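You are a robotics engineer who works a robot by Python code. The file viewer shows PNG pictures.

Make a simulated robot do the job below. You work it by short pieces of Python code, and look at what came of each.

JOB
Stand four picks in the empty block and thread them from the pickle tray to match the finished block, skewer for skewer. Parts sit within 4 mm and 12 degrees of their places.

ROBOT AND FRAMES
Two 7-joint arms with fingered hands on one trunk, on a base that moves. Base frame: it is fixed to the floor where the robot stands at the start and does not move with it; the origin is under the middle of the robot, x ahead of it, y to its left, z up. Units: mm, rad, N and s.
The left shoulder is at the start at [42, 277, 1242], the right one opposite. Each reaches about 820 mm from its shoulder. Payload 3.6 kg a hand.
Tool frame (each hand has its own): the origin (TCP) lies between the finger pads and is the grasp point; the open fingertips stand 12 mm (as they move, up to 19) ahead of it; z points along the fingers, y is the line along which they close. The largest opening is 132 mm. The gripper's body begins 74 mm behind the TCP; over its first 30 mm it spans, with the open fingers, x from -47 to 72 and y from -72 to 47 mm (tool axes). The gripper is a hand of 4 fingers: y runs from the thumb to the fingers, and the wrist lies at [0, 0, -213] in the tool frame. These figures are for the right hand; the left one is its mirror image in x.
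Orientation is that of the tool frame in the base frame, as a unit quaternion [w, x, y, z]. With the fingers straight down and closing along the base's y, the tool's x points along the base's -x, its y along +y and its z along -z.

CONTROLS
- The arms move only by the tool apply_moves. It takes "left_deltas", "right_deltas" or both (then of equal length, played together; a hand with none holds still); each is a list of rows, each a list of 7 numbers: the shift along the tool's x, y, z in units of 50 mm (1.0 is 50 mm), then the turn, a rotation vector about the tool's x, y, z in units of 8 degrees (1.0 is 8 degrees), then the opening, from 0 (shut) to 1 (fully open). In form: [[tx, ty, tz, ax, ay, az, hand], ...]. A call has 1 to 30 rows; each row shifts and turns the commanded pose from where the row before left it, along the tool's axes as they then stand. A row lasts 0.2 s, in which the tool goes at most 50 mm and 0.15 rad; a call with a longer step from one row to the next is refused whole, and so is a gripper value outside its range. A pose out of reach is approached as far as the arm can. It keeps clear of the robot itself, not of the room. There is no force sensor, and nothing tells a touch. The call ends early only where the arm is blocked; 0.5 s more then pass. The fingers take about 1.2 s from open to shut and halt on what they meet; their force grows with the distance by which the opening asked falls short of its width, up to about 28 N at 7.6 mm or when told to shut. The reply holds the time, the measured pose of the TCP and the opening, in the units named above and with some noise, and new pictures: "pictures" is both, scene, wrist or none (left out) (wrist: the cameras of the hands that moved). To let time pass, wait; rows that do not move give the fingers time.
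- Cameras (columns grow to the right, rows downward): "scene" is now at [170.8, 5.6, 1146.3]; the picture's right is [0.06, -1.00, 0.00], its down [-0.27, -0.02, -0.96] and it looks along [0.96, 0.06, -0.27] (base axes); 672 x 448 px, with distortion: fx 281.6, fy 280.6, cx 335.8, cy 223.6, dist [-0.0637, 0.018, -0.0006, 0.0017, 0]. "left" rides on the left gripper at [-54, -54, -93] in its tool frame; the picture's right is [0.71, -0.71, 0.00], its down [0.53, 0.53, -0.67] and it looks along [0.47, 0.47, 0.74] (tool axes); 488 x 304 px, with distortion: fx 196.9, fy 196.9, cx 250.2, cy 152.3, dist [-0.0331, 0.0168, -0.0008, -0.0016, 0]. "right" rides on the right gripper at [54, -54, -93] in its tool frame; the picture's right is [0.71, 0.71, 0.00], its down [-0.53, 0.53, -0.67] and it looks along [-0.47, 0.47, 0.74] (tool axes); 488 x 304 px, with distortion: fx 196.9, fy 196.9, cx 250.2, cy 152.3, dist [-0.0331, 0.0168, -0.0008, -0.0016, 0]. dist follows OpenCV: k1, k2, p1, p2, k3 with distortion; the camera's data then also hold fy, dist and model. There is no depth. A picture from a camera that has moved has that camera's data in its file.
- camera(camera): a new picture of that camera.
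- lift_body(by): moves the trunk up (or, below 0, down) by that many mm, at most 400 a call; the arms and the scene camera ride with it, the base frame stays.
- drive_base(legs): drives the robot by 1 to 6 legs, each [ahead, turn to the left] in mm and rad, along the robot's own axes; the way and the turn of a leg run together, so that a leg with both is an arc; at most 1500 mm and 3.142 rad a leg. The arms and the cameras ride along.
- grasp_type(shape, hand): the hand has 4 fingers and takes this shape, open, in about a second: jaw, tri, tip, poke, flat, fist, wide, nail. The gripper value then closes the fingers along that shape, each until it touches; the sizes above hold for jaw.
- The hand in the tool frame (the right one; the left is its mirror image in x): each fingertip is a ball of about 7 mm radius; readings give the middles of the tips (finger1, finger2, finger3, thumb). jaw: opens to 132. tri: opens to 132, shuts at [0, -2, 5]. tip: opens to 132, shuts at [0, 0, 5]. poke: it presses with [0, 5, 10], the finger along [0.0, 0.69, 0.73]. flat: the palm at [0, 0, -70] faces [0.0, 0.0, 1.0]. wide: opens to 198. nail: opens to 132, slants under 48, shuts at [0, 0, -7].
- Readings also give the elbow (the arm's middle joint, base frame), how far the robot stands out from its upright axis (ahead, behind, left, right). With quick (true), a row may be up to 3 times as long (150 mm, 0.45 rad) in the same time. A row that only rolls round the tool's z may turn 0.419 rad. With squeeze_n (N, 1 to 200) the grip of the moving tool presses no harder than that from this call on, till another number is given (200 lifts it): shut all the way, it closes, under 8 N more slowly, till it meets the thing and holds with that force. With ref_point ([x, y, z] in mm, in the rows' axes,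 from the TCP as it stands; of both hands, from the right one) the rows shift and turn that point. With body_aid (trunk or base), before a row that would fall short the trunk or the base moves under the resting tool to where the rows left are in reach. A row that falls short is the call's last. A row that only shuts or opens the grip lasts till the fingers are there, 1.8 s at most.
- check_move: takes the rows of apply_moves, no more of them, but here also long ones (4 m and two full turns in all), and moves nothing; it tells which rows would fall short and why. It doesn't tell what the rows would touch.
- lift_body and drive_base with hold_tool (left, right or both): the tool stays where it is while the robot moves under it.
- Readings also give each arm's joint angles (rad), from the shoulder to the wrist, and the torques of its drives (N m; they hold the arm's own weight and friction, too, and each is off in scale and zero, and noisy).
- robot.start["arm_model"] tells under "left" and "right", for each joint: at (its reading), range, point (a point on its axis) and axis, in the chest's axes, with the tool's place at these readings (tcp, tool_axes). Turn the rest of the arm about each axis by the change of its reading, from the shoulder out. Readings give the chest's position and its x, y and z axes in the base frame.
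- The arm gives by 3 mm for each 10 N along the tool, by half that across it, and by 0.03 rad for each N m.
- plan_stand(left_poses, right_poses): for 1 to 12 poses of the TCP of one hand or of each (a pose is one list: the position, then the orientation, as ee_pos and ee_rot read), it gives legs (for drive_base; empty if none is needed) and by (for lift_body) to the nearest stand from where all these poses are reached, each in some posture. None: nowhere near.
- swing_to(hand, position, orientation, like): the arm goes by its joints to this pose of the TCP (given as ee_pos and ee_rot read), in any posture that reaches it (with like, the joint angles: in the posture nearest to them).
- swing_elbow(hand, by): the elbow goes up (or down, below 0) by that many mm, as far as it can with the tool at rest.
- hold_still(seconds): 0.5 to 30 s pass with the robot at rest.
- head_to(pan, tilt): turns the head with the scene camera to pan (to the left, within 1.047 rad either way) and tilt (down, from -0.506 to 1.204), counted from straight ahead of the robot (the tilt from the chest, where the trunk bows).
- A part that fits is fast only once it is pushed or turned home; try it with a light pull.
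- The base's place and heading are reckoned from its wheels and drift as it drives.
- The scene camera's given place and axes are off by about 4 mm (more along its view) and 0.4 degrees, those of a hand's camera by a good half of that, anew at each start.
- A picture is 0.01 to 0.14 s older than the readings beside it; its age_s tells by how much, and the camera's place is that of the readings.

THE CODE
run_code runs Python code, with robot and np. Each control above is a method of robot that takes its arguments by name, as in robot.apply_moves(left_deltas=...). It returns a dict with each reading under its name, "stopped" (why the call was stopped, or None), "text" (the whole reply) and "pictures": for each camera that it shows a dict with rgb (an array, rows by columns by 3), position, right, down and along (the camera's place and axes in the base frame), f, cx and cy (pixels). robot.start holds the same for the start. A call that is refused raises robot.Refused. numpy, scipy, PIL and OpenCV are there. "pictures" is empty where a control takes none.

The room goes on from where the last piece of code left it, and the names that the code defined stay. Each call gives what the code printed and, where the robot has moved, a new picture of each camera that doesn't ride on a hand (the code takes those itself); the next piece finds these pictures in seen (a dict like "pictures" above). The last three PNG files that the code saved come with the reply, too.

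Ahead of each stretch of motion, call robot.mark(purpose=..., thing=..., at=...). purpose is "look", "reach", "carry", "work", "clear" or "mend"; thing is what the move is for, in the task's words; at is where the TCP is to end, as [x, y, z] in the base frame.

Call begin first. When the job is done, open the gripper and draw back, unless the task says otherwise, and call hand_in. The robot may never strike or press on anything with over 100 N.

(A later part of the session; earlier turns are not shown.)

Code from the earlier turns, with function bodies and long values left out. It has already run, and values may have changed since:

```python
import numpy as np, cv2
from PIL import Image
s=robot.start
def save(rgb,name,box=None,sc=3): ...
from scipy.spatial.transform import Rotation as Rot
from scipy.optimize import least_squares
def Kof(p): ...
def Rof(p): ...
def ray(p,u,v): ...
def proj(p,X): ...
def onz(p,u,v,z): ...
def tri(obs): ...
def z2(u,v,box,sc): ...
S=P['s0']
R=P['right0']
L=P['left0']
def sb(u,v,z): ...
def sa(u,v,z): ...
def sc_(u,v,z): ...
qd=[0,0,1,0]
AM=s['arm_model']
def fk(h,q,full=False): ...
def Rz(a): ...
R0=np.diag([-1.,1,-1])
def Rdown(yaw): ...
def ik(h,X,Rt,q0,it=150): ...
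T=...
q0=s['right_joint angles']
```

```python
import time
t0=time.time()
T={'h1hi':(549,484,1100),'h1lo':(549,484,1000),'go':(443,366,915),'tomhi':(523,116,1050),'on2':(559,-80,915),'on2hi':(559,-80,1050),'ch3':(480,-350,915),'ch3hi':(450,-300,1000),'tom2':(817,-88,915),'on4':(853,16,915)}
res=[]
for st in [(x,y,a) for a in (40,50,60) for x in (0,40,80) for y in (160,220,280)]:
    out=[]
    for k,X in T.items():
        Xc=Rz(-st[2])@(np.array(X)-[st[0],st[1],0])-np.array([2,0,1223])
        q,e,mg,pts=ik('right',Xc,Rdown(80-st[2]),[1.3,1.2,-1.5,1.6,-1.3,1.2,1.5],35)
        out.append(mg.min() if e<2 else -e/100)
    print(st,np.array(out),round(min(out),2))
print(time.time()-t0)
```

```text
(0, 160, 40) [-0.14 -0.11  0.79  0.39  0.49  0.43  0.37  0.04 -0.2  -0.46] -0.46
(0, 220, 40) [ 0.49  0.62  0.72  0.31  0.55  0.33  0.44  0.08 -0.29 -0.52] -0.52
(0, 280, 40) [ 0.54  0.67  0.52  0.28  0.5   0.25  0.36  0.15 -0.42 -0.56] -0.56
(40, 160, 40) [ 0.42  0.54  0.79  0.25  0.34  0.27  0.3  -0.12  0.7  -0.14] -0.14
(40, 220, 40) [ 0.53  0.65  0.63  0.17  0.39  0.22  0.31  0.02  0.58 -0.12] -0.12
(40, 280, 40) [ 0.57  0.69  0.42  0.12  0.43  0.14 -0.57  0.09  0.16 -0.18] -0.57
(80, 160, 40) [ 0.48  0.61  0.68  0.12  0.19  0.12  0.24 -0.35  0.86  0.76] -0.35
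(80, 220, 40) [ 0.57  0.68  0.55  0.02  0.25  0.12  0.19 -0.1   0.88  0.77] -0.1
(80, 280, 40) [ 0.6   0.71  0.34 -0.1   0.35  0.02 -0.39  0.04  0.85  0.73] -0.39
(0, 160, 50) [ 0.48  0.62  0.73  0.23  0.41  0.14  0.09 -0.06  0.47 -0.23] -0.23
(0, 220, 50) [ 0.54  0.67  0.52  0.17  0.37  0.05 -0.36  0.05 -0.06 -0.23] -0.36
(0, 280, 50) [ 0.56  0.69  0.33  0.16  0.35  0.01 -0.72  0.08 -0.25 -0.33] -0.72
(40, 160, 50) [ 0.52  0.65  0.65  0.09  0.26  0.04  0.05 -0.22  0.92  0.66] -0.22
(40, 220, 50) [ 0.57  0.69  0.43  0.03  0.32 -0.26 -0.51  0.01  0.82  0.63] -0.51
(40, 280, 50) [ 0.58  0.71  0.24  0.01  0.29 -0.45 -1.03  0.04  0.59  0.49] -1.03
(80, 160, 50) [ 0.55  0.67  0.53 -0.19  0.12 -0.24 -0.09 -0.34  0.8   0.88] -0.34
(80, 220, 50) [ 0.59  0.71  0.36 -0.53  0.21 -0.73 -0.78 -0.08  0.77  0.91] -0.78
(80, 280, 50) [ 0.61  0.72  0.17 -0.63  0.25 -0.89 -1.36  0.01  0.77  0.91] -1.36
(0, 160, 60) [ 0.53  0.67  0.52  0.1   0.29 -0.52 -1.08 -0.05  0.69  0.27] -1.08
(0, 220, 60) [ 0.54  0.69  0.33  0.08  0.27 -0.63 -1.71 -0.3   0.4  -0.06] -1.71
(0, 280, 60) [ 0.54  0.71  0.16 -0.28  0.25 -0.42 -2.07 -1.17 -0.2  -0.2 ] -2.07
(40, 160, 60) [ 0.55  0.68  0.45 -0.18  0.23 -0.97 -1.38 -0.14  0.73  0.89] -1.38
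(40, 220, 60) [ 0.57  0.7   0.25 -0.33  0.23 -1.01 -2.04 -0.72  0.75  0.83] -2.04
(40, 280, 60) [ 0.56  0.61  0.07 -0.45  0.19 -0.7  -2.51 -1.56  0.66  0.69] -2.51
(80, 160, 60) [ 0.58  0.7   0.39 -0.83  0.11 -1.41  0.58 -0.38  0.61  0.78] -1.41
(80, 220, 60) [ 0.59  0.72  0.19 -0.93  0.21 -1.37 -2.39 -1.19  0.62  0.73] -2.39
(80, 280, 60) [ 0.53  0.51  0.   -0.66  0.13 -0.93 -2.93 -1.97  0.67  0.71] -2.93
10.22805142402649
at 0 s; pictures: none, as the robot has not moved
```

```python
T['ch3hi']=(470,-280,980);T['mid']=(490,-100,1000);T['mid2']=(520,50,1050)
for st in [(80,230,32),(90,220,30),(90,250,25),(70,200,35),(100,230,25)]:
    out=[]
    for k,X in T.items():
        Xc=Rz(-st[2])@(np.array(X)-[st[0],st[1],0])-np.array([2,0,1223])
        q,e,mg,pts=ik('right',Xc,Rdown(70-st[2]),[1.3,1.2,-1.5,1.6,-1.3,1.2,1.5],60)
        out.append(mg.min() if e<2 else -e/100)
    print(st,np.array(out),round(min(out),2))
print(list(T))
save(L['rgb'],'a.png',(250,0,488,200),6)
print([onz(L,*z2(u,v,(0,0),3),0) for u,v in ((985,255),(1040,335),(1030,215))])
```

```text
(80, 230, 32) [0.56 0.67 0.55 0.14 0.34 0.27 0.39 0.12 0.76 0.29 0.05 0.08] 0.05
(90, 220, 30) [0.54 0.64 0.56 0.16 0.31 0.25 0.38 0.12 0.76 0.37 0.02 0.07] 0.02
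(90, 250, 25) [ 0.55  0.62  0.6   0.2   0.4   0.34  0.44  0.2   0.53 -0.19  0.12  0.14] -0.19
(70, 200, 35) [0.52 0.64 0.57 0.17 0.31 0.25 0.36 0.09 0.77 0.32 0.02 0.08] 0.02
(100, 230, 25) [ 0.52  0.53  0.59  0.2   0.34  0.28  0.41  0.18  0.72 -0.08  0.05  0.11] -0.08
['h1hi', 'h1lo', 'go', 'tomhi', 'on2', 'on2hi', 'ch3', 'ch3hi', 'tom2', 'on4', 'mid', 'mid2']
[array([-379.76,  213.25,    0.  ]), array([-662.2 ,  221.62,    0.  ]), array([-369.16,   95.8 ,    0.  ])]
at 0 s; pictures: a.png
```

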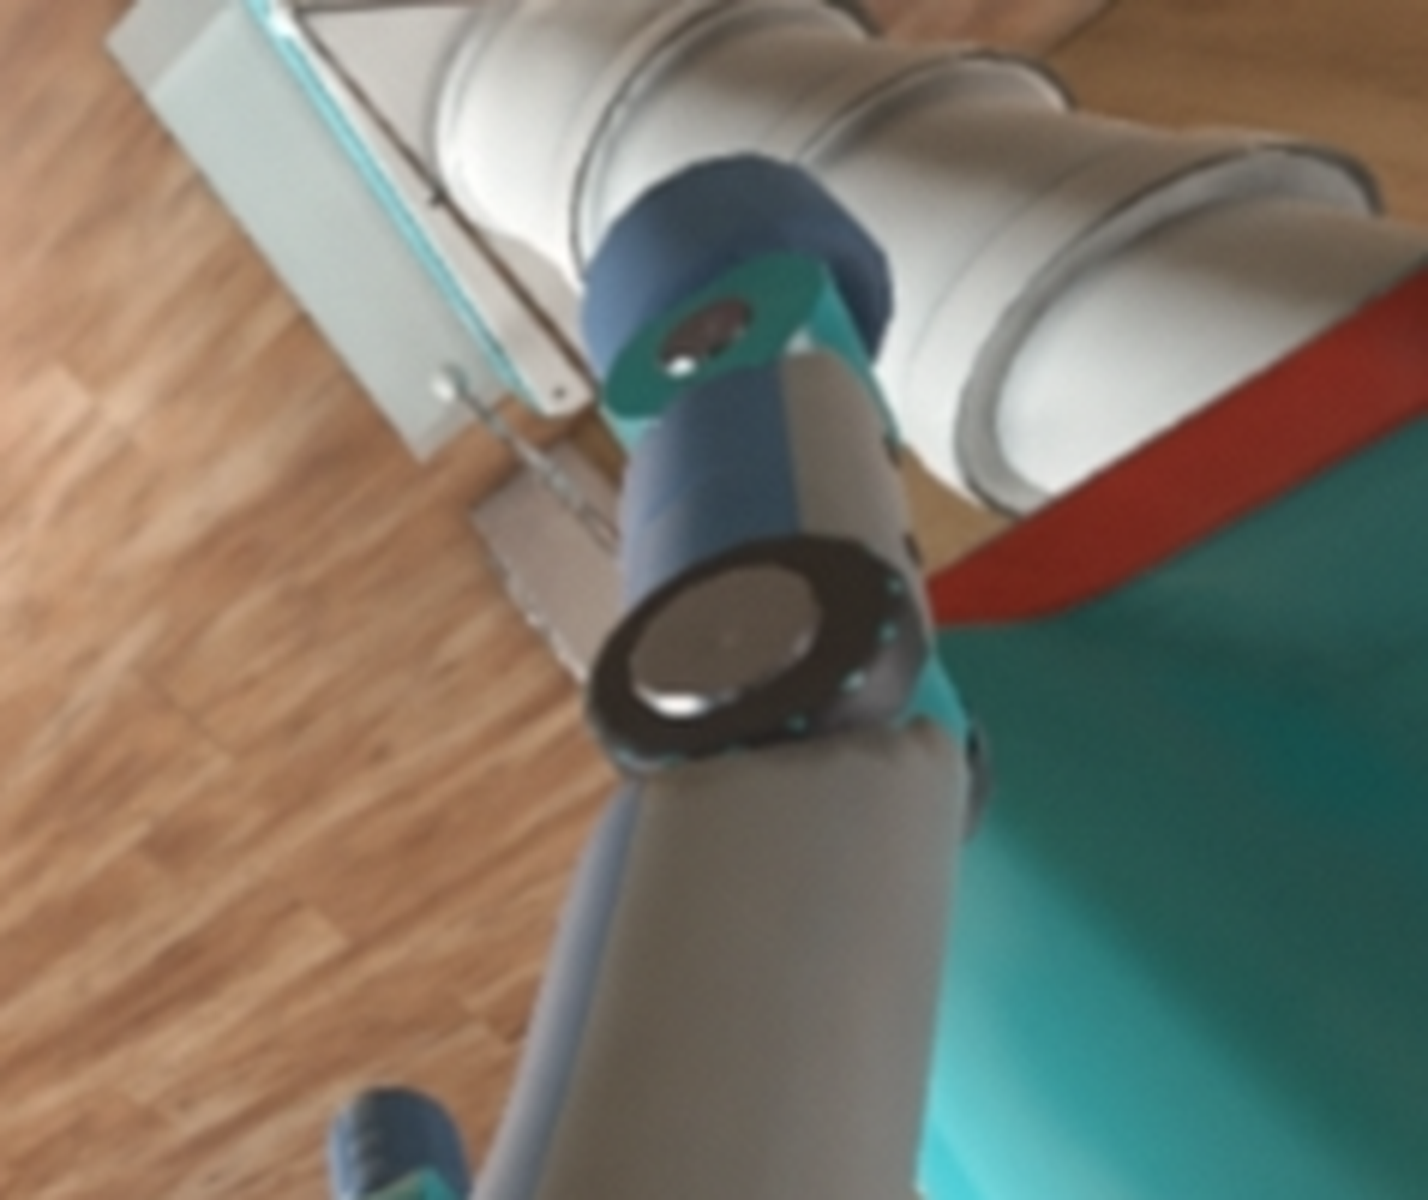

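```python
def avgcam(c,n=4):
    ps=[robot.camera(camera=c)['pictures'][c] for i in range(n)]
    p=dict(ps[-1]);p['rgb']=np.mean([q['rgb'].astype(float) for q in ps],0).round().astype(np.uint8)
    p['position']=np.mean([q['position'] for q in ps],0)
    M=np.mean([Rof(q) for q in ps],0);U,_,V=np.linalg.svd(M);M=U@V
    p['right'],p['down'],p['along']=M
    p['n']=[q['position'] for q in ps]
    return p
def ortho(p,z,xr,yr,res,name=None,grid=None):
    xs=np.arange(xr[1],xr[0],-res);ys=np.arange(yr[1],yr[0],-res)
    X,Y=np.meshgrid(xs,ys,indexing='ij');Pw=np.c_[X.ravel(),Y.ravel(),np.full(X.size,z)]
    uv=proj(p,Pw);c=(Pw-p['position'])@Rof(p).T
    uv[(c[:,2]<=1)|(np.hypot(c[:,0],c[:,1])>1.7*c[:,2])]=-10
    im=cv2.remap(p['rgb'],uv[:,0].reshape(X.shape).astype(np.float32),uv[:,1].reshape(X.shape).astype(np.float32),cv2.INTER_CUBIC)
    if grid:
        for x in np.arange(np.ceil(xr[0]/grid)*grid,xr[1],grid):
            r=int(round((xr[1]-x)/res));cv2.line(im,(0,r),(12,r),(255,255,0),1);cv2.putText(im,str(int(x)),(14,r+4),0,0.4,(255,255,0),1)
            for y in np.arange(np.ceil(yr[0]/grid)*grid,yr[1],grid):
                cc=int(round((yr[1]-y)/res));cv2.drawMarker(im,(cc,r),(0,255,255),0,5,1);cv2.putText(im,str(int(y)),(cc-10,12),0,0.4,(255,255,0),1)
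    if name: Image.fromarray(im).save(name)
    return im
L=avgcam('left',6);print(L['n'])
ortho(L,0,(-1500,700),(-900,1500),2,'a.png',200);
save(L['rgb'],'b.png',(330,150,488,304),6)
```

```text
[array([ 384.1,  204. , 1299.5]), array([ 384.1,  204. , 1299.5]), array([ 384.1,  204. , 1299.5]), array([ 384.1,  204. , 1299.5]), array([ 384.1,  204. , 1299.5]), array([ 384.1,  204. , 1299.5])]
at 0 s; pictures: a.png, b.png
```

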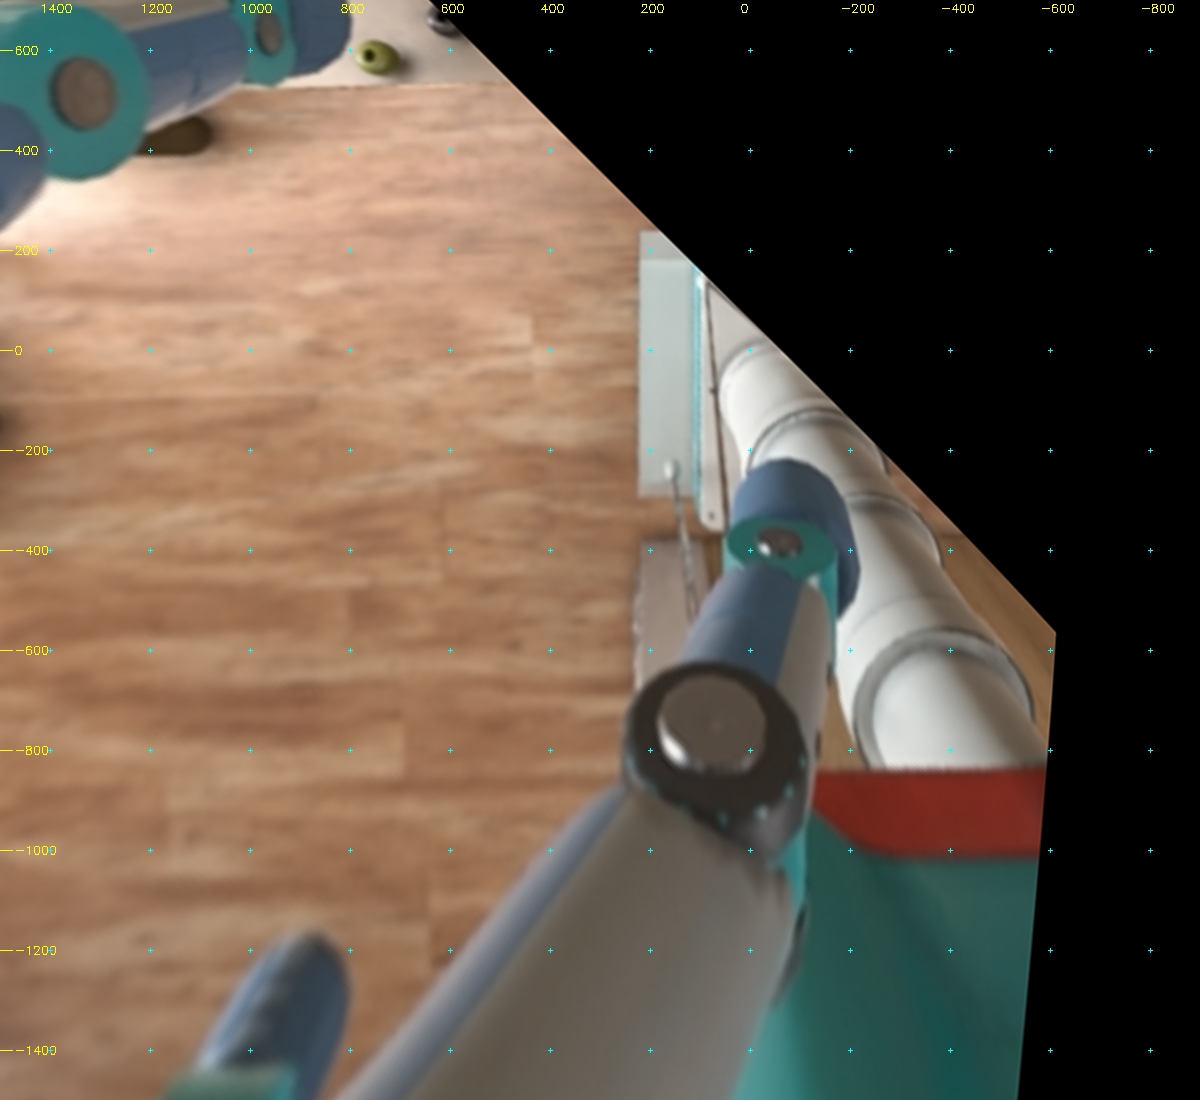

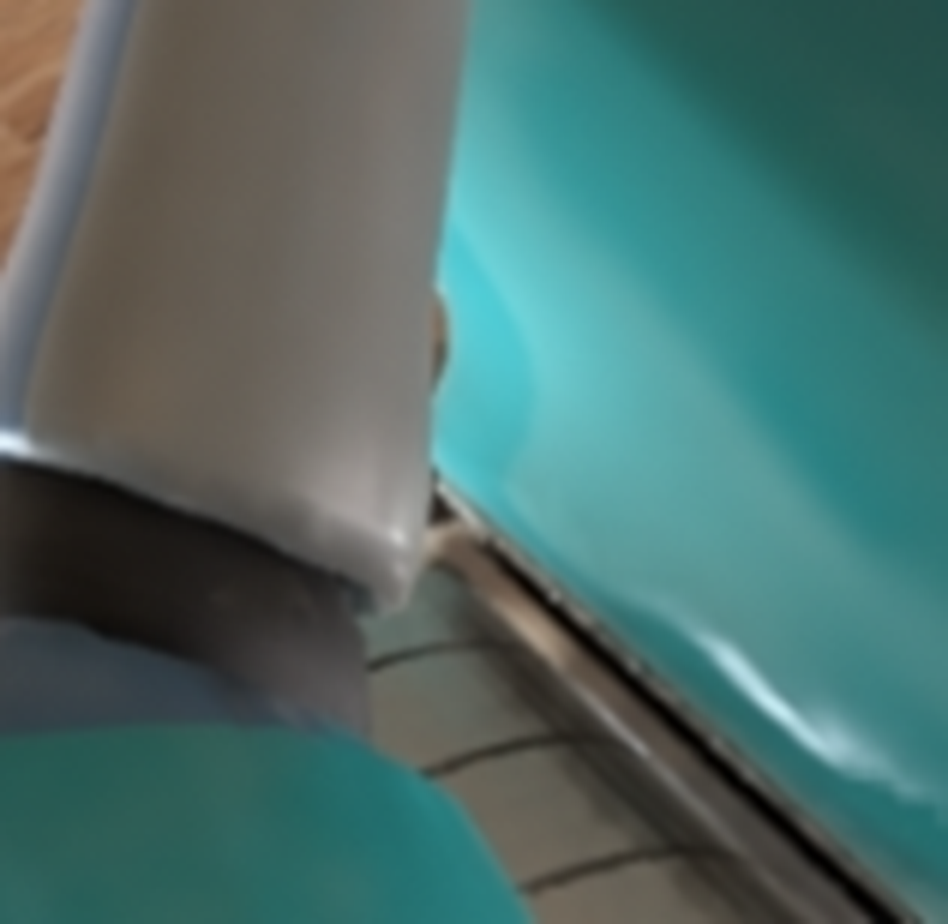

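```python
robot.mark(purpose='reach',thing='picks in the pickle tray',at=[472,393,1159])
r=robot.drive_base(legs=[[60,1.36],[197,0],[0,-0.81]])
print(r['text'])
r=robot.head_to(pan=-0.75,tilt=0.45)
print(r['text'])
```

```text
t: 7.6
left_ee_pos: [246.3, 603.2, 1205.2]
left_ee_rot: [-0.002, -0.269, 0.963, -0.001]
left_opening: 131.5
left_shape: jaw
left_fingertips: [[-72.2, -0.7, 4.5], [-0.5, 73.3, 5.3], [73.0, 0.0, 4.9], [0.2, -72.5, 4.8]]
left_joint angles: [1.517, 1.286, -0.829, 2.143, -1.089, 1.869, -0.265]
left_joint torques: [9.62, 2.97, 4.72, -2.54, 0.05, 0.08, 0.17]
left_elbow: [27.0, 771.5, 1324.7]
right_ee_pos: [479.1, 378.0, 1158.2]
right_ee_rot: [-0.001, -0.269, 0.963, -0.001]
right_opening: 132.1
right_shape: jaw
right_fingertips: [[72.5, -0.2, 4.5], [-0.1, 72.1, 5.0], [-71.9, 0.8, 5.6], [0.2, -72.5, 5.4]]
right_joint angles: [2.129, 0.7, -1.71, 1.663, -0.962, 1.326, 2.801]
right_joint torques: [15.0, 4.61, 6.68, -3.01, 0.15, 0.16, -0.14]
right_elbow: [514.9, 93.6, 1428.5]
trunk travel left (down, up): [-500.0, 176.0]
robot x, y, heading: [96.5, 212.4, 0.546]
stands out: [495.0, 250.0, 579.0, 384.0]
chest position: [97.9, 215.0, 1222.8]
chest axes: [[0.8551, 0.5184, -0.0117], [-0.5184, 0.8551, -0.0002], [0.0099, 0.0063, 0.9999]]
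head pan, tilt: [0.058, 0.274]
t: 9.2
left_ee_pos: [245.9, 602.7, 1205.2]
left_ee_rot: [-0.001, -0.268, 0.963, 0.0]
left_opening: 131.5
left_shape: jaw
left_fingertips: [[-72.2, -0.7, 4.5], [-0.5, 73.3, 5.3], [73.0, 0.0, 4.9], [0.2, -72.5, 4.8]]
left_joint angles: [1.515, 1.29, -0.827, 2.145, -1.089, 1.868, -0.267]
left_joint torques: [9.15, 3.0, 4.47, -2.62, -0.07, 0.02, 0.12]
left_elbow: [30.1, 772.2, 1322.0]
right_ee_pos: [479.5, 375.7, 1157.9]
right_ee_rot: [-0.001, -0.268, 0.963, 0.0]
right_opening: 132.1
right_shape: jaw
right_fingertips: [[72.5, -0.2, 4.5], [-0.1, 72.1, 5.0], [-71.9, 0.8, 5.6], [0.2, -72.5, 5.4]]
right_joint angles: [2.129, 0.698, -1.71, 1.663, -0.962, 1.325, 2.803]
right_joint torques: [14.65, 4.49, 6.49, -3.03, 0.08, 0.05, -0.12]
right_elbow: [511.3, 95.3, 1428.2]
trunk travel left (down, up): [-500.0, 176.0]
robot x, y, heading: [96.5, 212.5, 0.544]
stands out: [494.0, 250.0, 579.0, 384.0]
chest position: [95.5, 214.2, 1222.8]
chest axes: [[0.8562, 0.5166, -0.0109], [-0.5166, 0.8562, -0.0001], [0.0093, 0.0057, 0.9999]]
head pan, tilt: [-0.752, 0.449]
at 9 s; pictures: scene
```

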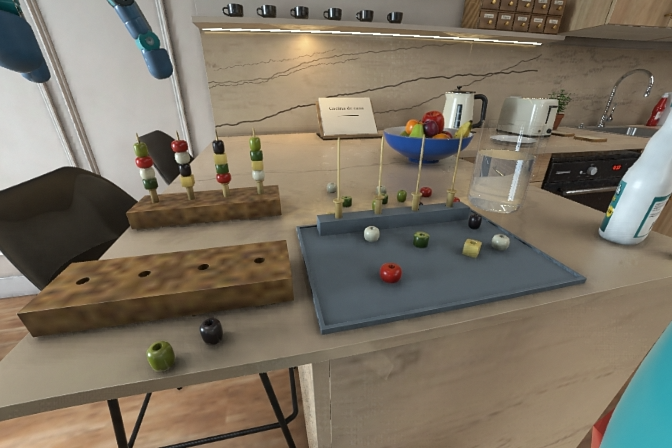

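```python
last=r
ps=[robot.camera(camera='scene') for i in range(3)]
print([ (q['t'],q['pictures']['scene']['position'],q['pictures']['scene']['age_s']) if 't' in q else (q.keys(),q['pictures']['scene']['position']) for q in ps])
print(np.std(ps[0]['pictures']['scene']['rgb'].astype(float)-ps[1]['pictures']['scene']['rgb']))
S1=avgcam('scene',4);R1=avgcam('right',4)
print({k:v for k,v in S1.items() if k!='rgb'})
save(S1['rgb'],'a.png',(0,120,310,390),5)
save(S1['rgb'],'b.png',(290,120,540,300),6)
save(R1['rgb'],'c.png',None,3)
```

```text
[(dict_keys(['stopped', 'text', 'taken', 'pictures']), array([ 250.2,  232.5, 1130. ])), (dict_keys(['stopped', 'text', 'taken', 'pictures']), array([ 250.2,  232.5, 1130. ])), (dict_keys(['stopped', 'text', 'taken', 'pictures']), array([ 250.2,  232.5, 1130. ]))]
1.0953244814366587
{'position': array([ 250.2,  232.5, 1130. ]), 'right': array([-0.21, -0.98,  0.  ]), 'down': array([-0.42,  0.09, -0.9 ]), 'along': array([ 0.88, -0.19, -0.43]), 'f': 281.6, 'cx': 335.8, 'cy': 223.6, 'fy': 280.6, 'dist': array([-0.06,  0.02, -0.  ,  0.  ,  0.  ]), 'model': 'radial', 'age_s': 0.047, 'n': [array([ 250.2,  232.5, 1130. ]), array([ 250.2,  232.5, 1130. ]), array([ 250.2,  232.5, 1130. ]), array([ 250.2,  232.5, 1130. ])]}
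at 9 s; pictures: a.png, b.png, c.png
```

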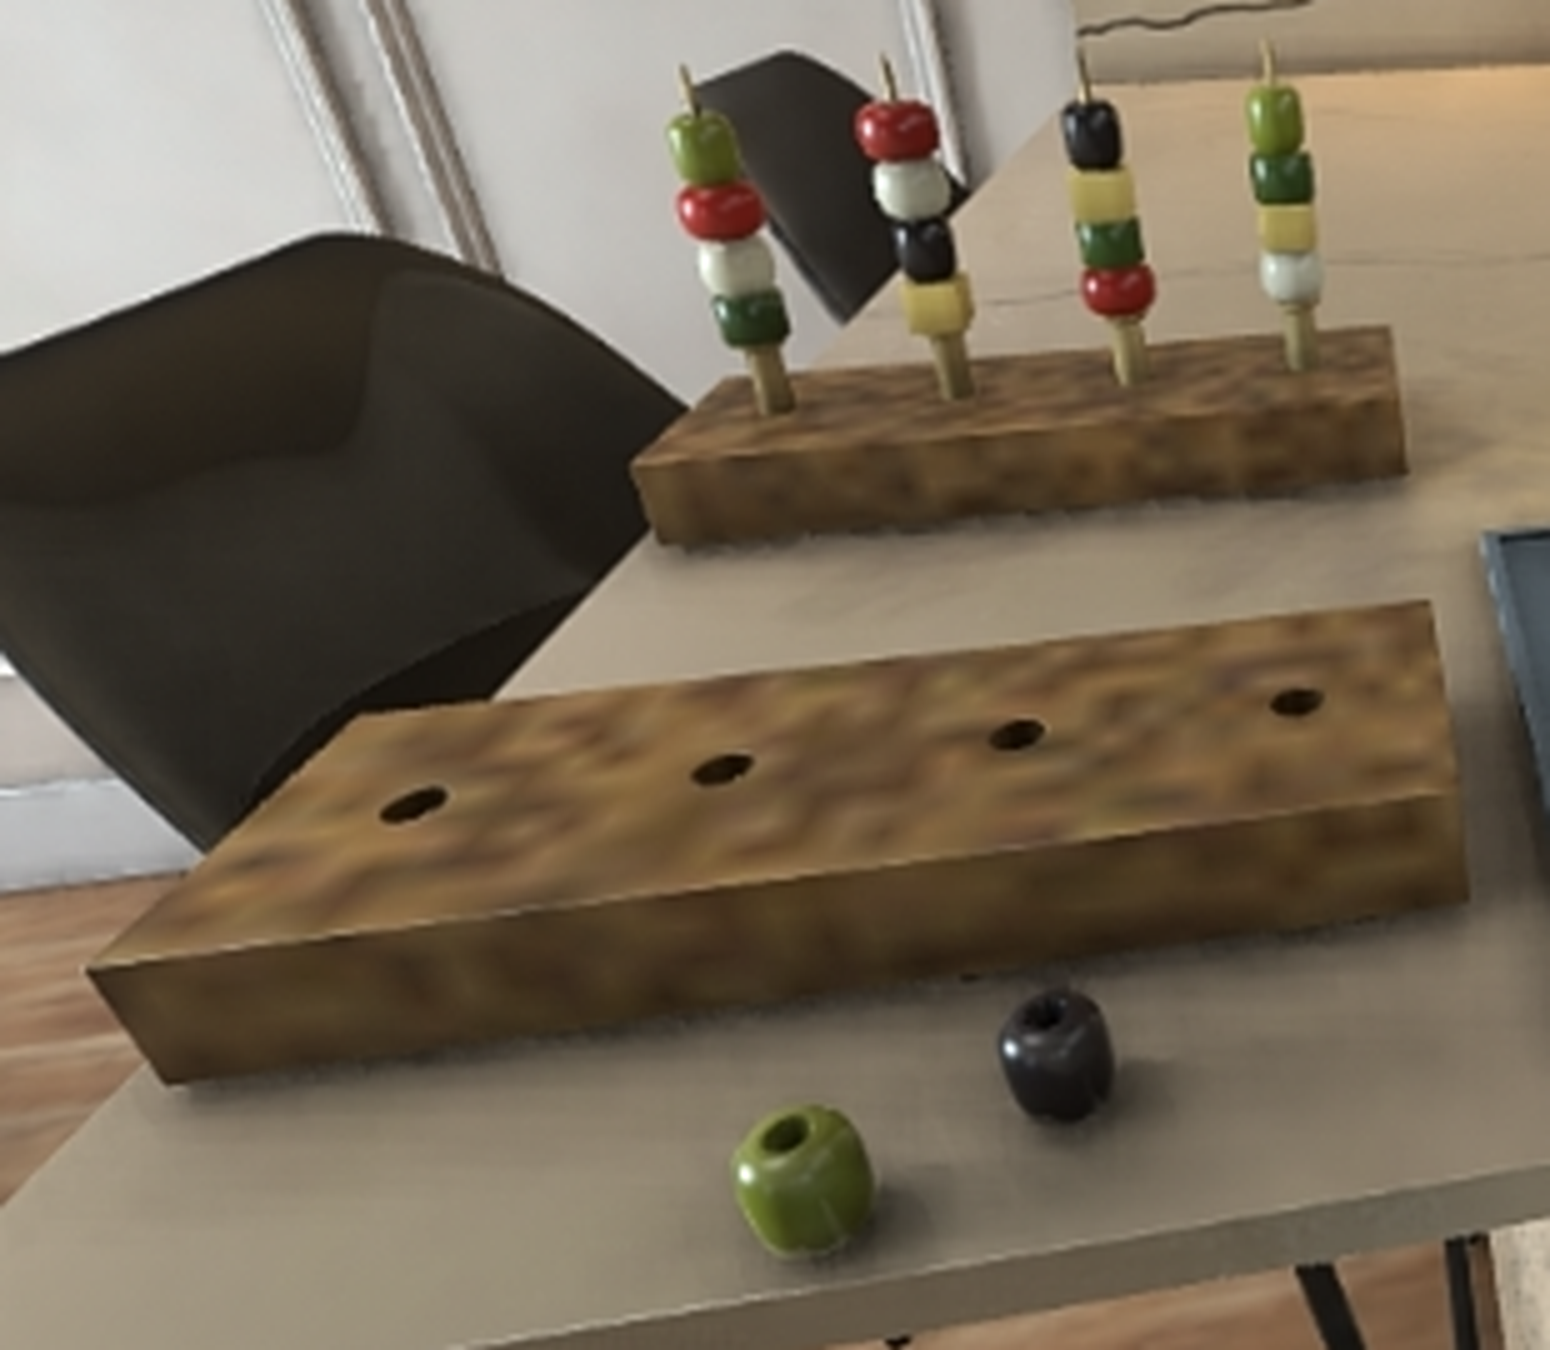

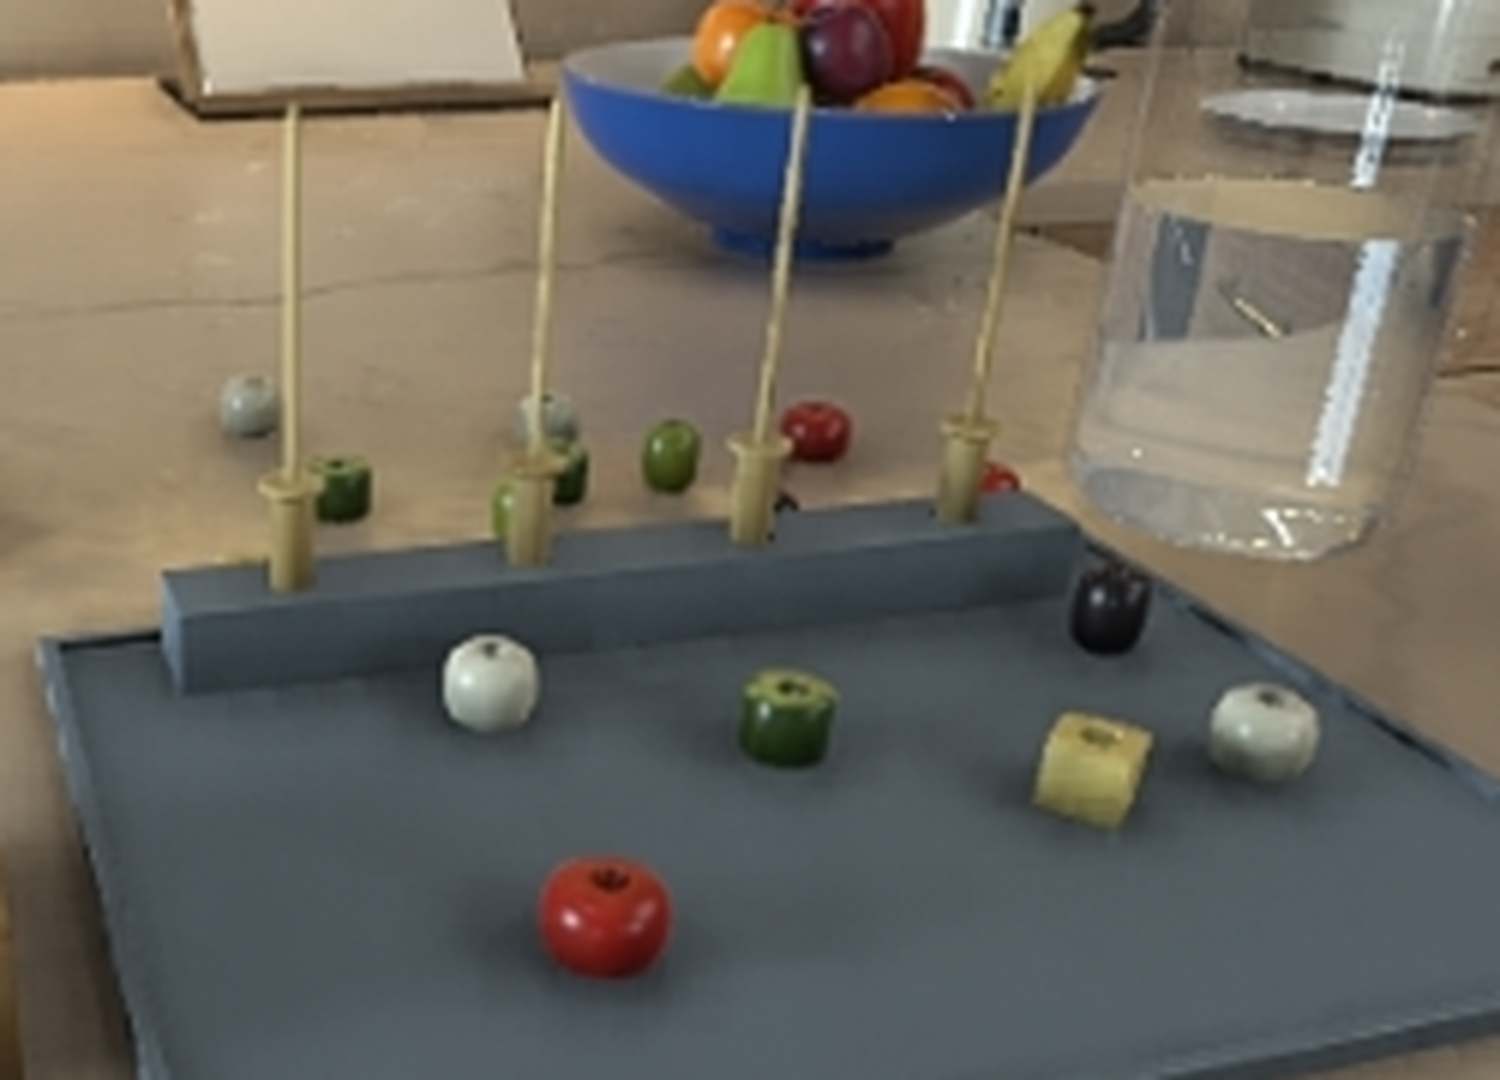

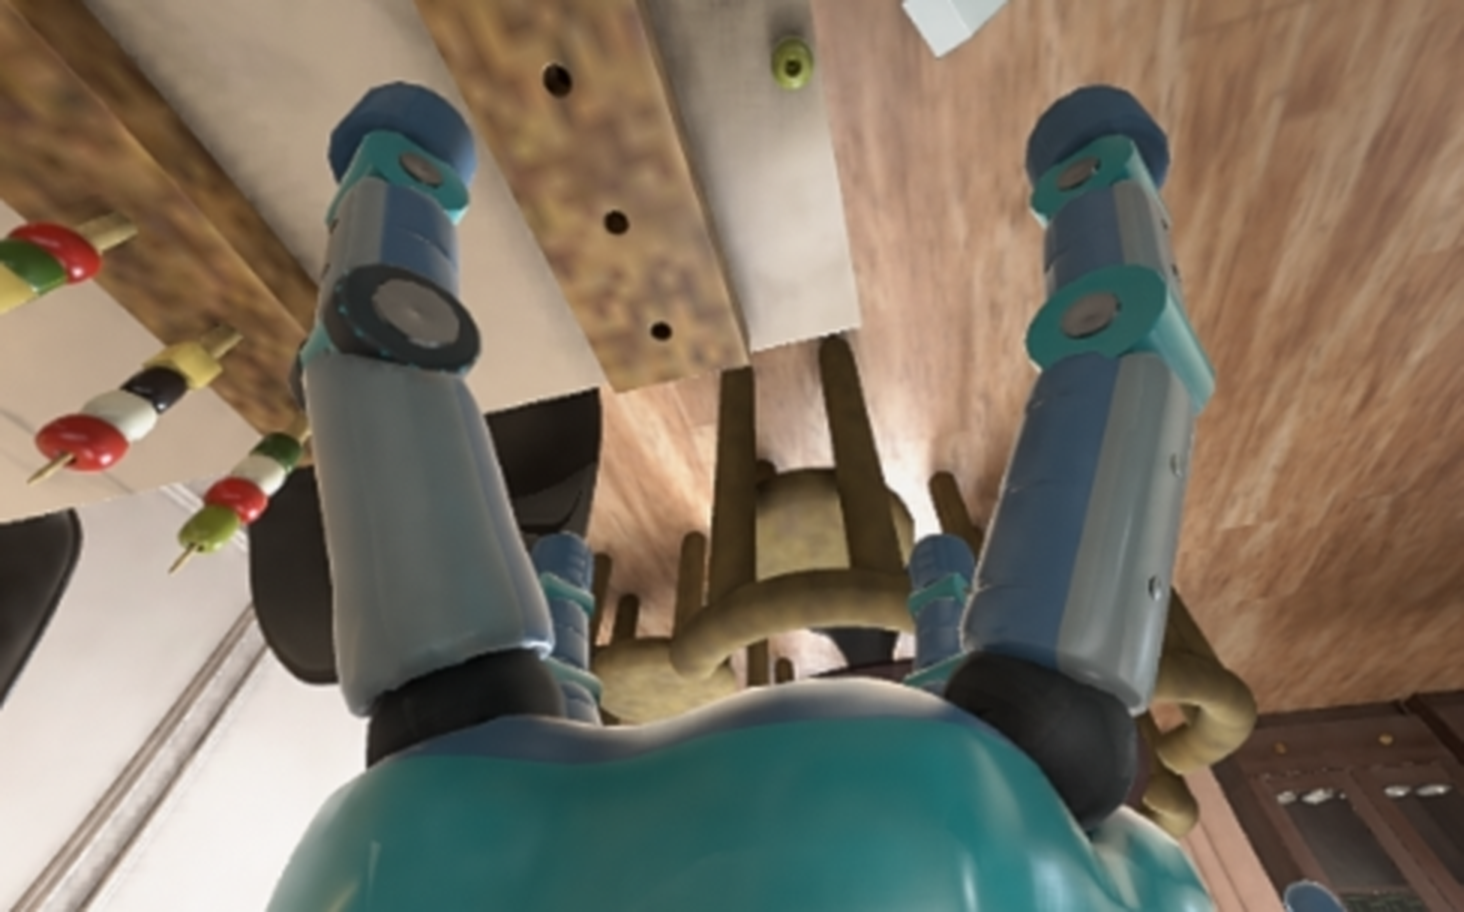

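```python
L1=avgcam('left',4)
PIC={'S0':(S,'scene',0),'R0':(R,'right',0),'L0':(L,'left',0),'S1':(S1,'scene',1),'R1':(R1,'right',1)}
OBS=[]  # (pic,point,u,v,sigma)
def ob(pic,box,sc,d,sg=0.4):
    for k,(u,v) in d.items():
        OBS[:]=[o for o in OBS if (o[0],o[1])!=(pic,k)]
        OBS.append((pic,k,*z2(u,v,box,sc),sg))
ob('S0',(0,160),5,dict(h1=(325,601),h2=(512,605),h3=(701,610),h4=(898,615),bFL=(78,670),bFR=(940,690),bBR=(1070,557),bBL=(355,540),go1=(348,843),fFL=(667,397),fBR=(1285,344),ft1=(752,112),ft2=(884,105),ft3=(1020,105),ft4=(1158,104)))
ob('S0',(220,170),5,dict(tom1=(277,669),on1=(373,507),gh1=(565,559),ch1=(764,626),on2=(938,615),pt1=(264,113),pt2=(456,111),pt3=(652,113),pt4=(848,112),pf1=(278,375),pf2=(462,375),pf3=(646,377),pf4=(832,379),rFL=(187,460),rBL=(210,432),rFR=(932,465),tBL=(135,472),tFR=(1240,882),on3c=(436,322),go3c=(705,386),bo1c=(915,536)))
ob('S0',(0,160),5,dict(tFL=(928,908),go1c=(358,882),bo2c=(572,838)))
ob('S1',(0,120),5,dict(h1=(413,804),h2=(722,769),h3=(1017,734),h4=(1297,702),bFL=(86,970),bFR=(1455,788),bBR=(1429,600),bBL=(358,715),go1=(784,1136),fFL=(631,464),fBR=(1390,325),ft1=(682,66),ft2=(884,55),ft3=(1080,48),ft4=(1267,40),go1c=(805,1181),bo2c=(1057,1055),bo2=(1047,1014)))
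ob('S1',(290,120),6,dict(tom1=(610,879),on1=(490,649),gh1=(792,687),ch1=(1098,737),on2=(1270,697),pt1=(292,101),pt2=(557,96),pt3=(804,87),pt4=(1030,80),pf1=(289,483),pf2=(534,461),pf3=(760,443),pf4=(970,425),rFL=(182,617),rBL=(162,572),rFR=(1082,528),tBL=(38,638),on3c=(250,406),go3c=(670,456),bo1c=(1108,608),tom2c=(816,431)))
ob('S0',(220,170),5,dict(tom2c=(850,378)),0.7)
ob('R1',(0,0),3,dict(h3=(557,80),h2=(616,222),h1=(661,331),bFL=(750,365),bBL=(612,392),go1=(793,67),ft2=(28,483),ft1=(170,573)))
ob('R0',(0,0),3,dict(tom1=(818,438),on2=(556,299),ch1=(630,346),tFR=(573,80),tFL=(965,447)))
ob('R0',(150,130),10,dict(on1=(868,388),gh1=(725,148),pt2=(573,948),pf1=(874,665),pf2=(645,538),pf3=(375,398),rFL=(1010,590),rBL=(940,645),ch2=(795,600)))
ob('L0',(0,0),3,dict(h1=(188,124),h2=(218,12),go1=(470,101),bFL=(265,225)))
CAMS=['scene','right','left']
CAL={c:np.zeros(6) for c in CAMS};ODO=np.zeros(3);PT={};PN={}
EXTRA=[]
def corr(p,cam,frame=1,cal=None,odo=None,pn=None):
    cal=CAL[cam] if cal is None else cal; odo=ODO if odo is None else odo
    Rm=Rof(p);U,_,V=np.linalg.svd(Rm);Rm=U@V
    pos=np.array(p['position'],float)+Rm.T@cal[:3]
    Rm=Rot.from_rotvec(cal[3:]).as_matrix()@Rm
    if pn is not None:
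        pos=pos+pn[:3];Rm=Rm@Rot.from_rotvec(pn[3:]).as_matrix().T
    if frame==0:
        Z=Rot.from_rotvec([0,0,odo[2]]).as_matrix();pos=Z@pos+[odo[0],odo[1],0];Rm=Rm@Z.T
    q=dict(p);q['position']=pos;q['right'],q['down'],q['along']=Rm
    return q
def cp(n): return corr(*PIC[n],pn=PN.get(n))
SIG={'scene':np.array([3,3,5,.006,.006,.006]),'right':np.array([2,2,3,.0035,.0035,.0035]),'left':np.array([2,2,3,.0035,.0035,.0035])}
def BA(verbose=True):
    global ODO
    from collections import Counter
    cnt=Counter(o[1] for o in OBS)
    names=[k for k in cnt if cnt[k]>=2]
    pics=sorted(set(o[0] for o in OBS if o[1] in names))
    for k in names:
        if k not in PT: PT[k]=tri([(cp(o[0]),o[2],o[3]) for o in OBS if o[1]==k])[0]
    x0=np.r_[np.concatenate([CAL[c] for c in CAMS]),ODO,np.concatenate([PN.get(n,np.zeros(6)) for n in pics]),np.concatenate([PT[k] for k in names])]
    idx={k:i for i,k in enumerate(names)}
    grp={n:[o for o in OBS if o[0]==n and o[1] in idx] for n in pics}
    def un(x):
        return {c:x[6*i:6*i+6] for i,c in enumerate(CAMS)},x[18:21],x[21:21+6*len(pics)].reshape(-1,6),x[21+6*len(pics):].reshape(-1,3)
    def f(x,det=False):
        cal,odo,pn,pt=un(x);r=[];dd=[]
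        for i,n in enumerate(pics):
            p,cam,fr=PIC[n];q=corr(p,cam,fr,cal[cam],odo,pn[i]);g=grp[n]
            e=np.atleast_2d(proj(q,pt[[idx[o[1]] for o in g]]))-np.array([o[2:4] for o in g])
            r.append((e/np.array([[o[4]] for o in g])).ravel());dd+=[(n,o[1],ee) for o,ee in zip(g,e)]
        if det: return dd
        r+=[cal[c]/SIG[c] for c in CAMS]+[odo/[15,15,.04],(pn/np.array([.4,.4,.4,.0015,.0015,.0015])).ravel()]
        D={k:pt[i] for k,i in idx.items()}
        for fn in EXTRA: r.append(np.atleast_1d(fn(D)))
        return np.concatenate(r)
    sol=least_squares(f,x0,loss='soft_l1',f_scale=2,x_scale='jac',max_nfev=25)
    cal,odo,pn,pt=un(sol.x);CAL.update({c:cal[c].copy() for c in CAMS});ODO=odo.copy()
    for i,n in enumerate(pics):PN[n]=pn[i].copy()
    for k in names:PT[k]=pt[idx[k]].copy()
    C=np.linalg.inv(sol.jac.T@sol.jac);sd=un(np.sqrt(np.diag(C)))
    global SD;SD={k:sd[3][i] for k,i in idx.items()}
    if verbose:
        print('cost',sol.cost,'n',len(sol.fun)-len(x0))
        for c in CAMS:print(c,CAL[c][:3],np.degrees(CAL[c][3:]),'sd',sd[0][c][:3],np.degrees(sd[0][c][3:]))
        print('odo',ODO[:2],np.degrees(ODO[2]))
        print('big',[(n,k,np.round(e,1).tolist()) for n,k,e in f(sol.x,True) if np.abs(e).max()>0.8])
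EXTRA.append(lambda D:np.array([D[k][2]-D['h1'][2] for k in('h2','h3','h4','bFL','bFR','bBR','bBL','fFL','fBR')])/0.3)
BA()
for k in PT:print(k,PT[k],SD[k])
```

```text
cost 29.383491826405038 n 95
scene [-0.87 -1.35  3.96] [ 0.2   0.03 -0.24] sd [1.63 2.07 1.4 ] [0.16 0.17 0.12]
right [-0.18  0.05  1.02] [ 0.11 -0.07  0.03] sd [1.58 1.51 1.87] [0.16 0.17 0.15]
left [0.37 0.18 0.3 ] [ 0.05 -0.01 -0.08] sd [1.77 1.65 2.17] [0.18 0.18 0.18]
odo [ 3.58 -2.91] -0.841792403711016
big [('R1', 'bFL', [-0.3, -1.1])]
h1 [556.19 465.39 937.87] [2.25 2.01 2.84]
h2 [556.81 398.35 937.97] [2.2  1.7  2.85]
h3 [557.98 331.7  938.  ] [2.2  1.56 2.84]
h4 [558.88 265.45 937.95] [2.34 1.64 2.84]
bFL [510.18 498.92 937.7 ] [2.02 2.19 2.84]
bFR [516.73 228.86 937.7 ] [2.14 1.66 2.84]
bBR [604.46 230.42 937.87] [2.65 1.75 2.84]
bBL [601.16 501.5  937.86] [2.63 2.33 2.85]
go1 [452.86 354.07 925.75] [1.62 1.47 2.85]
fFL [763.03 504.49 937.87] [4.13 2.81 2.85]
fBR [857.53 234.79 937.88] [4.89 2.23 2.85]
ft1 [ 810.68  470.47 1065.83] [4.78 2.7  2.58]
ft2 [ 809.66  402.61 1066.97] [4.64 2.23 2.53]
ft3 [ 809.17  335.34 1066.33] [5.18 2.32 2.54]
ft4 [ 810.55  269.49 1066.14] [5.04 2.15 2.55]
tom1 [526.47 104.08 927.09] [2.17 2.09 2.89]
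on1 [632.23  95.27 927.93] [2.87 2.21 3.  ]
gh1 [599.15  25.   925.84] [2.65 2.48 2.98]
ch1 [559.81 -37.29 924.89] [2.44 2.73 2.97]
on2 [562.78 -89.48 927.91] [2.53 3.   3.01]
pt1 [ 678.85  138.33 1062.93] [3.49 2.11 2.42]
pt2 [ 678.6    68.31 1062.58] [3.04 2.34 2.38]
pt3 [ 680.51   -2.47 1062.3 ] [3.52 2.77 2.47]
pt4 [ 682.57  -72.74 1062.44] [3.59 3.16 2.51]
pf1 [678.15 139.41 961.15] [3.18 2.1  2.87]
pf2 [677.77  68.55 961.95] [3.16 2.36 2.86]
pf3 [679.96  -1.61 961.41] [3.21 2.68 2.9 ]
pf4 [680.21 -71.29 961.37] [3.65 3.15 3.01]
rFL [662.79 172.38 930.94] [3.14 1.99 3.03]
rBL [692.35 173.21 931.12] [3.4  2.03 3.08]
rFR [ 667.98 -108.45  930.57] [3.62 3.35 3.21]
tBL [702.87 209.42 908.49] [3.89 1.98 3.31]
tFR [ 464.49 -145.08  911.31] [2.29 3.16 3.08]
on3c [885.83 109.58 913.84] [6.04 2.56 3.59]
go3c [794.26 -29.22 914.2 ] [4.86 3.07 3.45]
bo1c [635.68 -97.08 918.28] [3.33 3.24 3.23]
tFL [462.55 206.01 907.72] [2.23 2.17 3.27]
go1c [451.63 353.18 915.16] [1.86 1.67 3.07]
bo2c [474.53 312.92 914.58] [1.98 1.6  3.06]
tom2c [814.37 -99.24 911.54] [6.06 4.01 3.77]
at 9 s; pictures: none, as the robot has not moved
```

```python
def q2R(q): return Rot.from_quat([q[1],q[2],q[3],q[0]]).as_matrix()
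def pose(r=None):
    r=last if r is None else r
    return np.array(r['right_ee_pos'],float),q2R(r['right_ee_rot'])
def yawof(Rm): 
    M=Rm@R0.T; return np.degrees(np.arctan2(M[1,0],M[0,0]))
GRIP=1.0
def mkrows(wps,v=40,rnd=25,vend=None,acc=14):
    # wps: (pos, R or yaw, opening mm or None[, vmax]); rounded corners, eased ends
    p0,Rs=pose();Pn=[p0];Rn=[Rs];G=[GRIP];V=[v]
    for w in wps:
        Pn.append(np.array(w[0],float));Rn.append(Rn[-1] if w[1] is None else (Rdown(w[1]) if np.isscalar(w[1]) else w[1]))
        G.append(G[-1] if w[2] is None else w[2]/132.);V.append(w[3] if len(w)>3 else v)
    rv=[np.zeros(3)]
    for i in range(1,len(Rn)): rv.append(Rot.from_matrix(Rn[i]@Rs.T).as_rotvec())
    A=np.c_[np.array(Pn),np.array(rv)*300,np.array(G)]
    seg=np.maximum(np.linalg.norm(np.diff(A[:,:3],axis=0),axis=1),np.linalg.norm(np.diff(A[:,3:6],axis=0),axis=1));seg=np.maximum(seg,1e-3)
    cs=np.r_[0,np.cumsum(seg)];n=max(int(cs[-1]*4),40);ss=np.linspace(0,cs[-1],n)
    D=np.array([np.interp(ss,cs,A[:,j]) for j in range(7)]).T
    for i in range(1,len(A)-1):
        rr=min(rnd,seg[i-1]/2,seg[i]/2);m=(ss>cs[i]-rr)&(ss<cs[i]+rr)
        a=A[i]+(A[i-1]-A[i])*rr/seg[i-1];b=A[i]+(A[i+1]-A[i])*rr/seg[i];t=((ss[m]-cs[i]+rr)/(2*rr))[:,None]
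        D[m]=(1-t)**2*a+2*t*(1-t)*A[i]+t*t*b
    vm=np.array(V)[np.clip(np.searchsorted(cs,ss,'left'),1,len(V)-1)].astype(float);ds=ss[1]-ss[0]
    vm[0]=min(vm[0],5);vm[-1]=min(vm[-1],3 if vend is None else vend)
    for i in range(1,n): vm[i]=min(vm[i],np.sqrt(vm[i-1]**2+2*acc*ds))
    for i in range(n-2,-1,-1): vm[i]=min(vm[i],np.sqrt(vm[i+1]**2+2*acc*ds))
    tt=np.r_[0,np.cumsum(2*ds/(vm[1:]+vm[:-1]))];N=max(1,int(np.ceil(tt[-1])))
    Q=np.array([np.interp(np.linspace(0,tt[-1],N+1),tt,D[:,j]) for j in range(7)]).T
    rows=[];Rp=Rs
    for i in range(1,N+1):
        Ri=Rot.from_rotvec(Q[i,3:6]/300).as_matrix()@Rs
        rows.append([*(Rp.T@(Q[i,:3]-Q[i-1,:3])/50),*(Rot.from_matrix(Rp.T@Ri).as_rotvec()/np.radians(8)),float(np.clip(Q[i,6],0,1))]);Rp=Ri
    return [[float(x) for x in r] for r in rows]
def rep(r):
    p,Rm=pose(r)
    print('t',r['t'],'pos',p,'yaw %.1f'%yawof(Rm),'tilt',np.degrees(Rm[:2,2]),'open',r['right_opening'],'stop',r['stopped'],'q',r['right_joint angles'],'chest',r['chest position'])
def do(rows,**kw):
    global last,GRIP
    for i in range(0,len(rows),30):
        r=robot.apply_moves(right_deltas=rows[i:i+30],**kw);last=r;GRIP=rows[i:i+30][-1][6]
        if r['stopped']: print(r['text']);break
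    rep(last);return last
def go(wps,check=False,kw={},**k):
    rows=mkrows(wps,**k)
    if check:
        c=robot.check_move(right_deltas=rows[:30]);print(len(rows),c['text']);return c
    return do(rows,**kw)
def snap(name,cam='right',n=3):
    p=avgcam(cam,n);p['tcp']=pose();PIC[name]=(p,cam,1);return p
c=go([((679,138,1125),45,50)],check=True);print(c.keys())
robot.mark(purpose='reach',thing='first pick',at=[679,138,1125])
go([((679,138,1125),45,50)])
print(last['right_fingertips'])
p=snap('Ra');save(p['rgb'],'a.png',None,3)
p=snap('Sa','scene');save(p['rgb'],'b.png',(260,20,500,250),5)
```

```text
11 every row is in reach
right fingertips at the last pose, as now bent (base frame): [[627.0, 87.0, 1122.0], [627.0, 189.0, 1122.0], [729.0, 189.0, 1122.0], [730.0, 87.0, 1122.0]]
dict_keys(['stopped', 'text', 'every row is in reach', 'right fingertips at the last pose, as now bent (base frame)', 'pictures'])
t 12.4 pos [ 678.4  139.3 1126.9] yaw 45.0 tilt [-0.26  0.02] open 49.8 stop None q [1.902, 1.361, -1.813, 1.703, -1.164, 1.417, 1.939] chest [96.8, 213.9, 1223.7]
[[31.2, -0.2, 4.7], [-0.1, 31.6, 4.3], [-30.7, 0.3, 5.1], [-0.4, -32.3, 4.4]]
at 12 s; pictures: scene, a.png, b.png
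```

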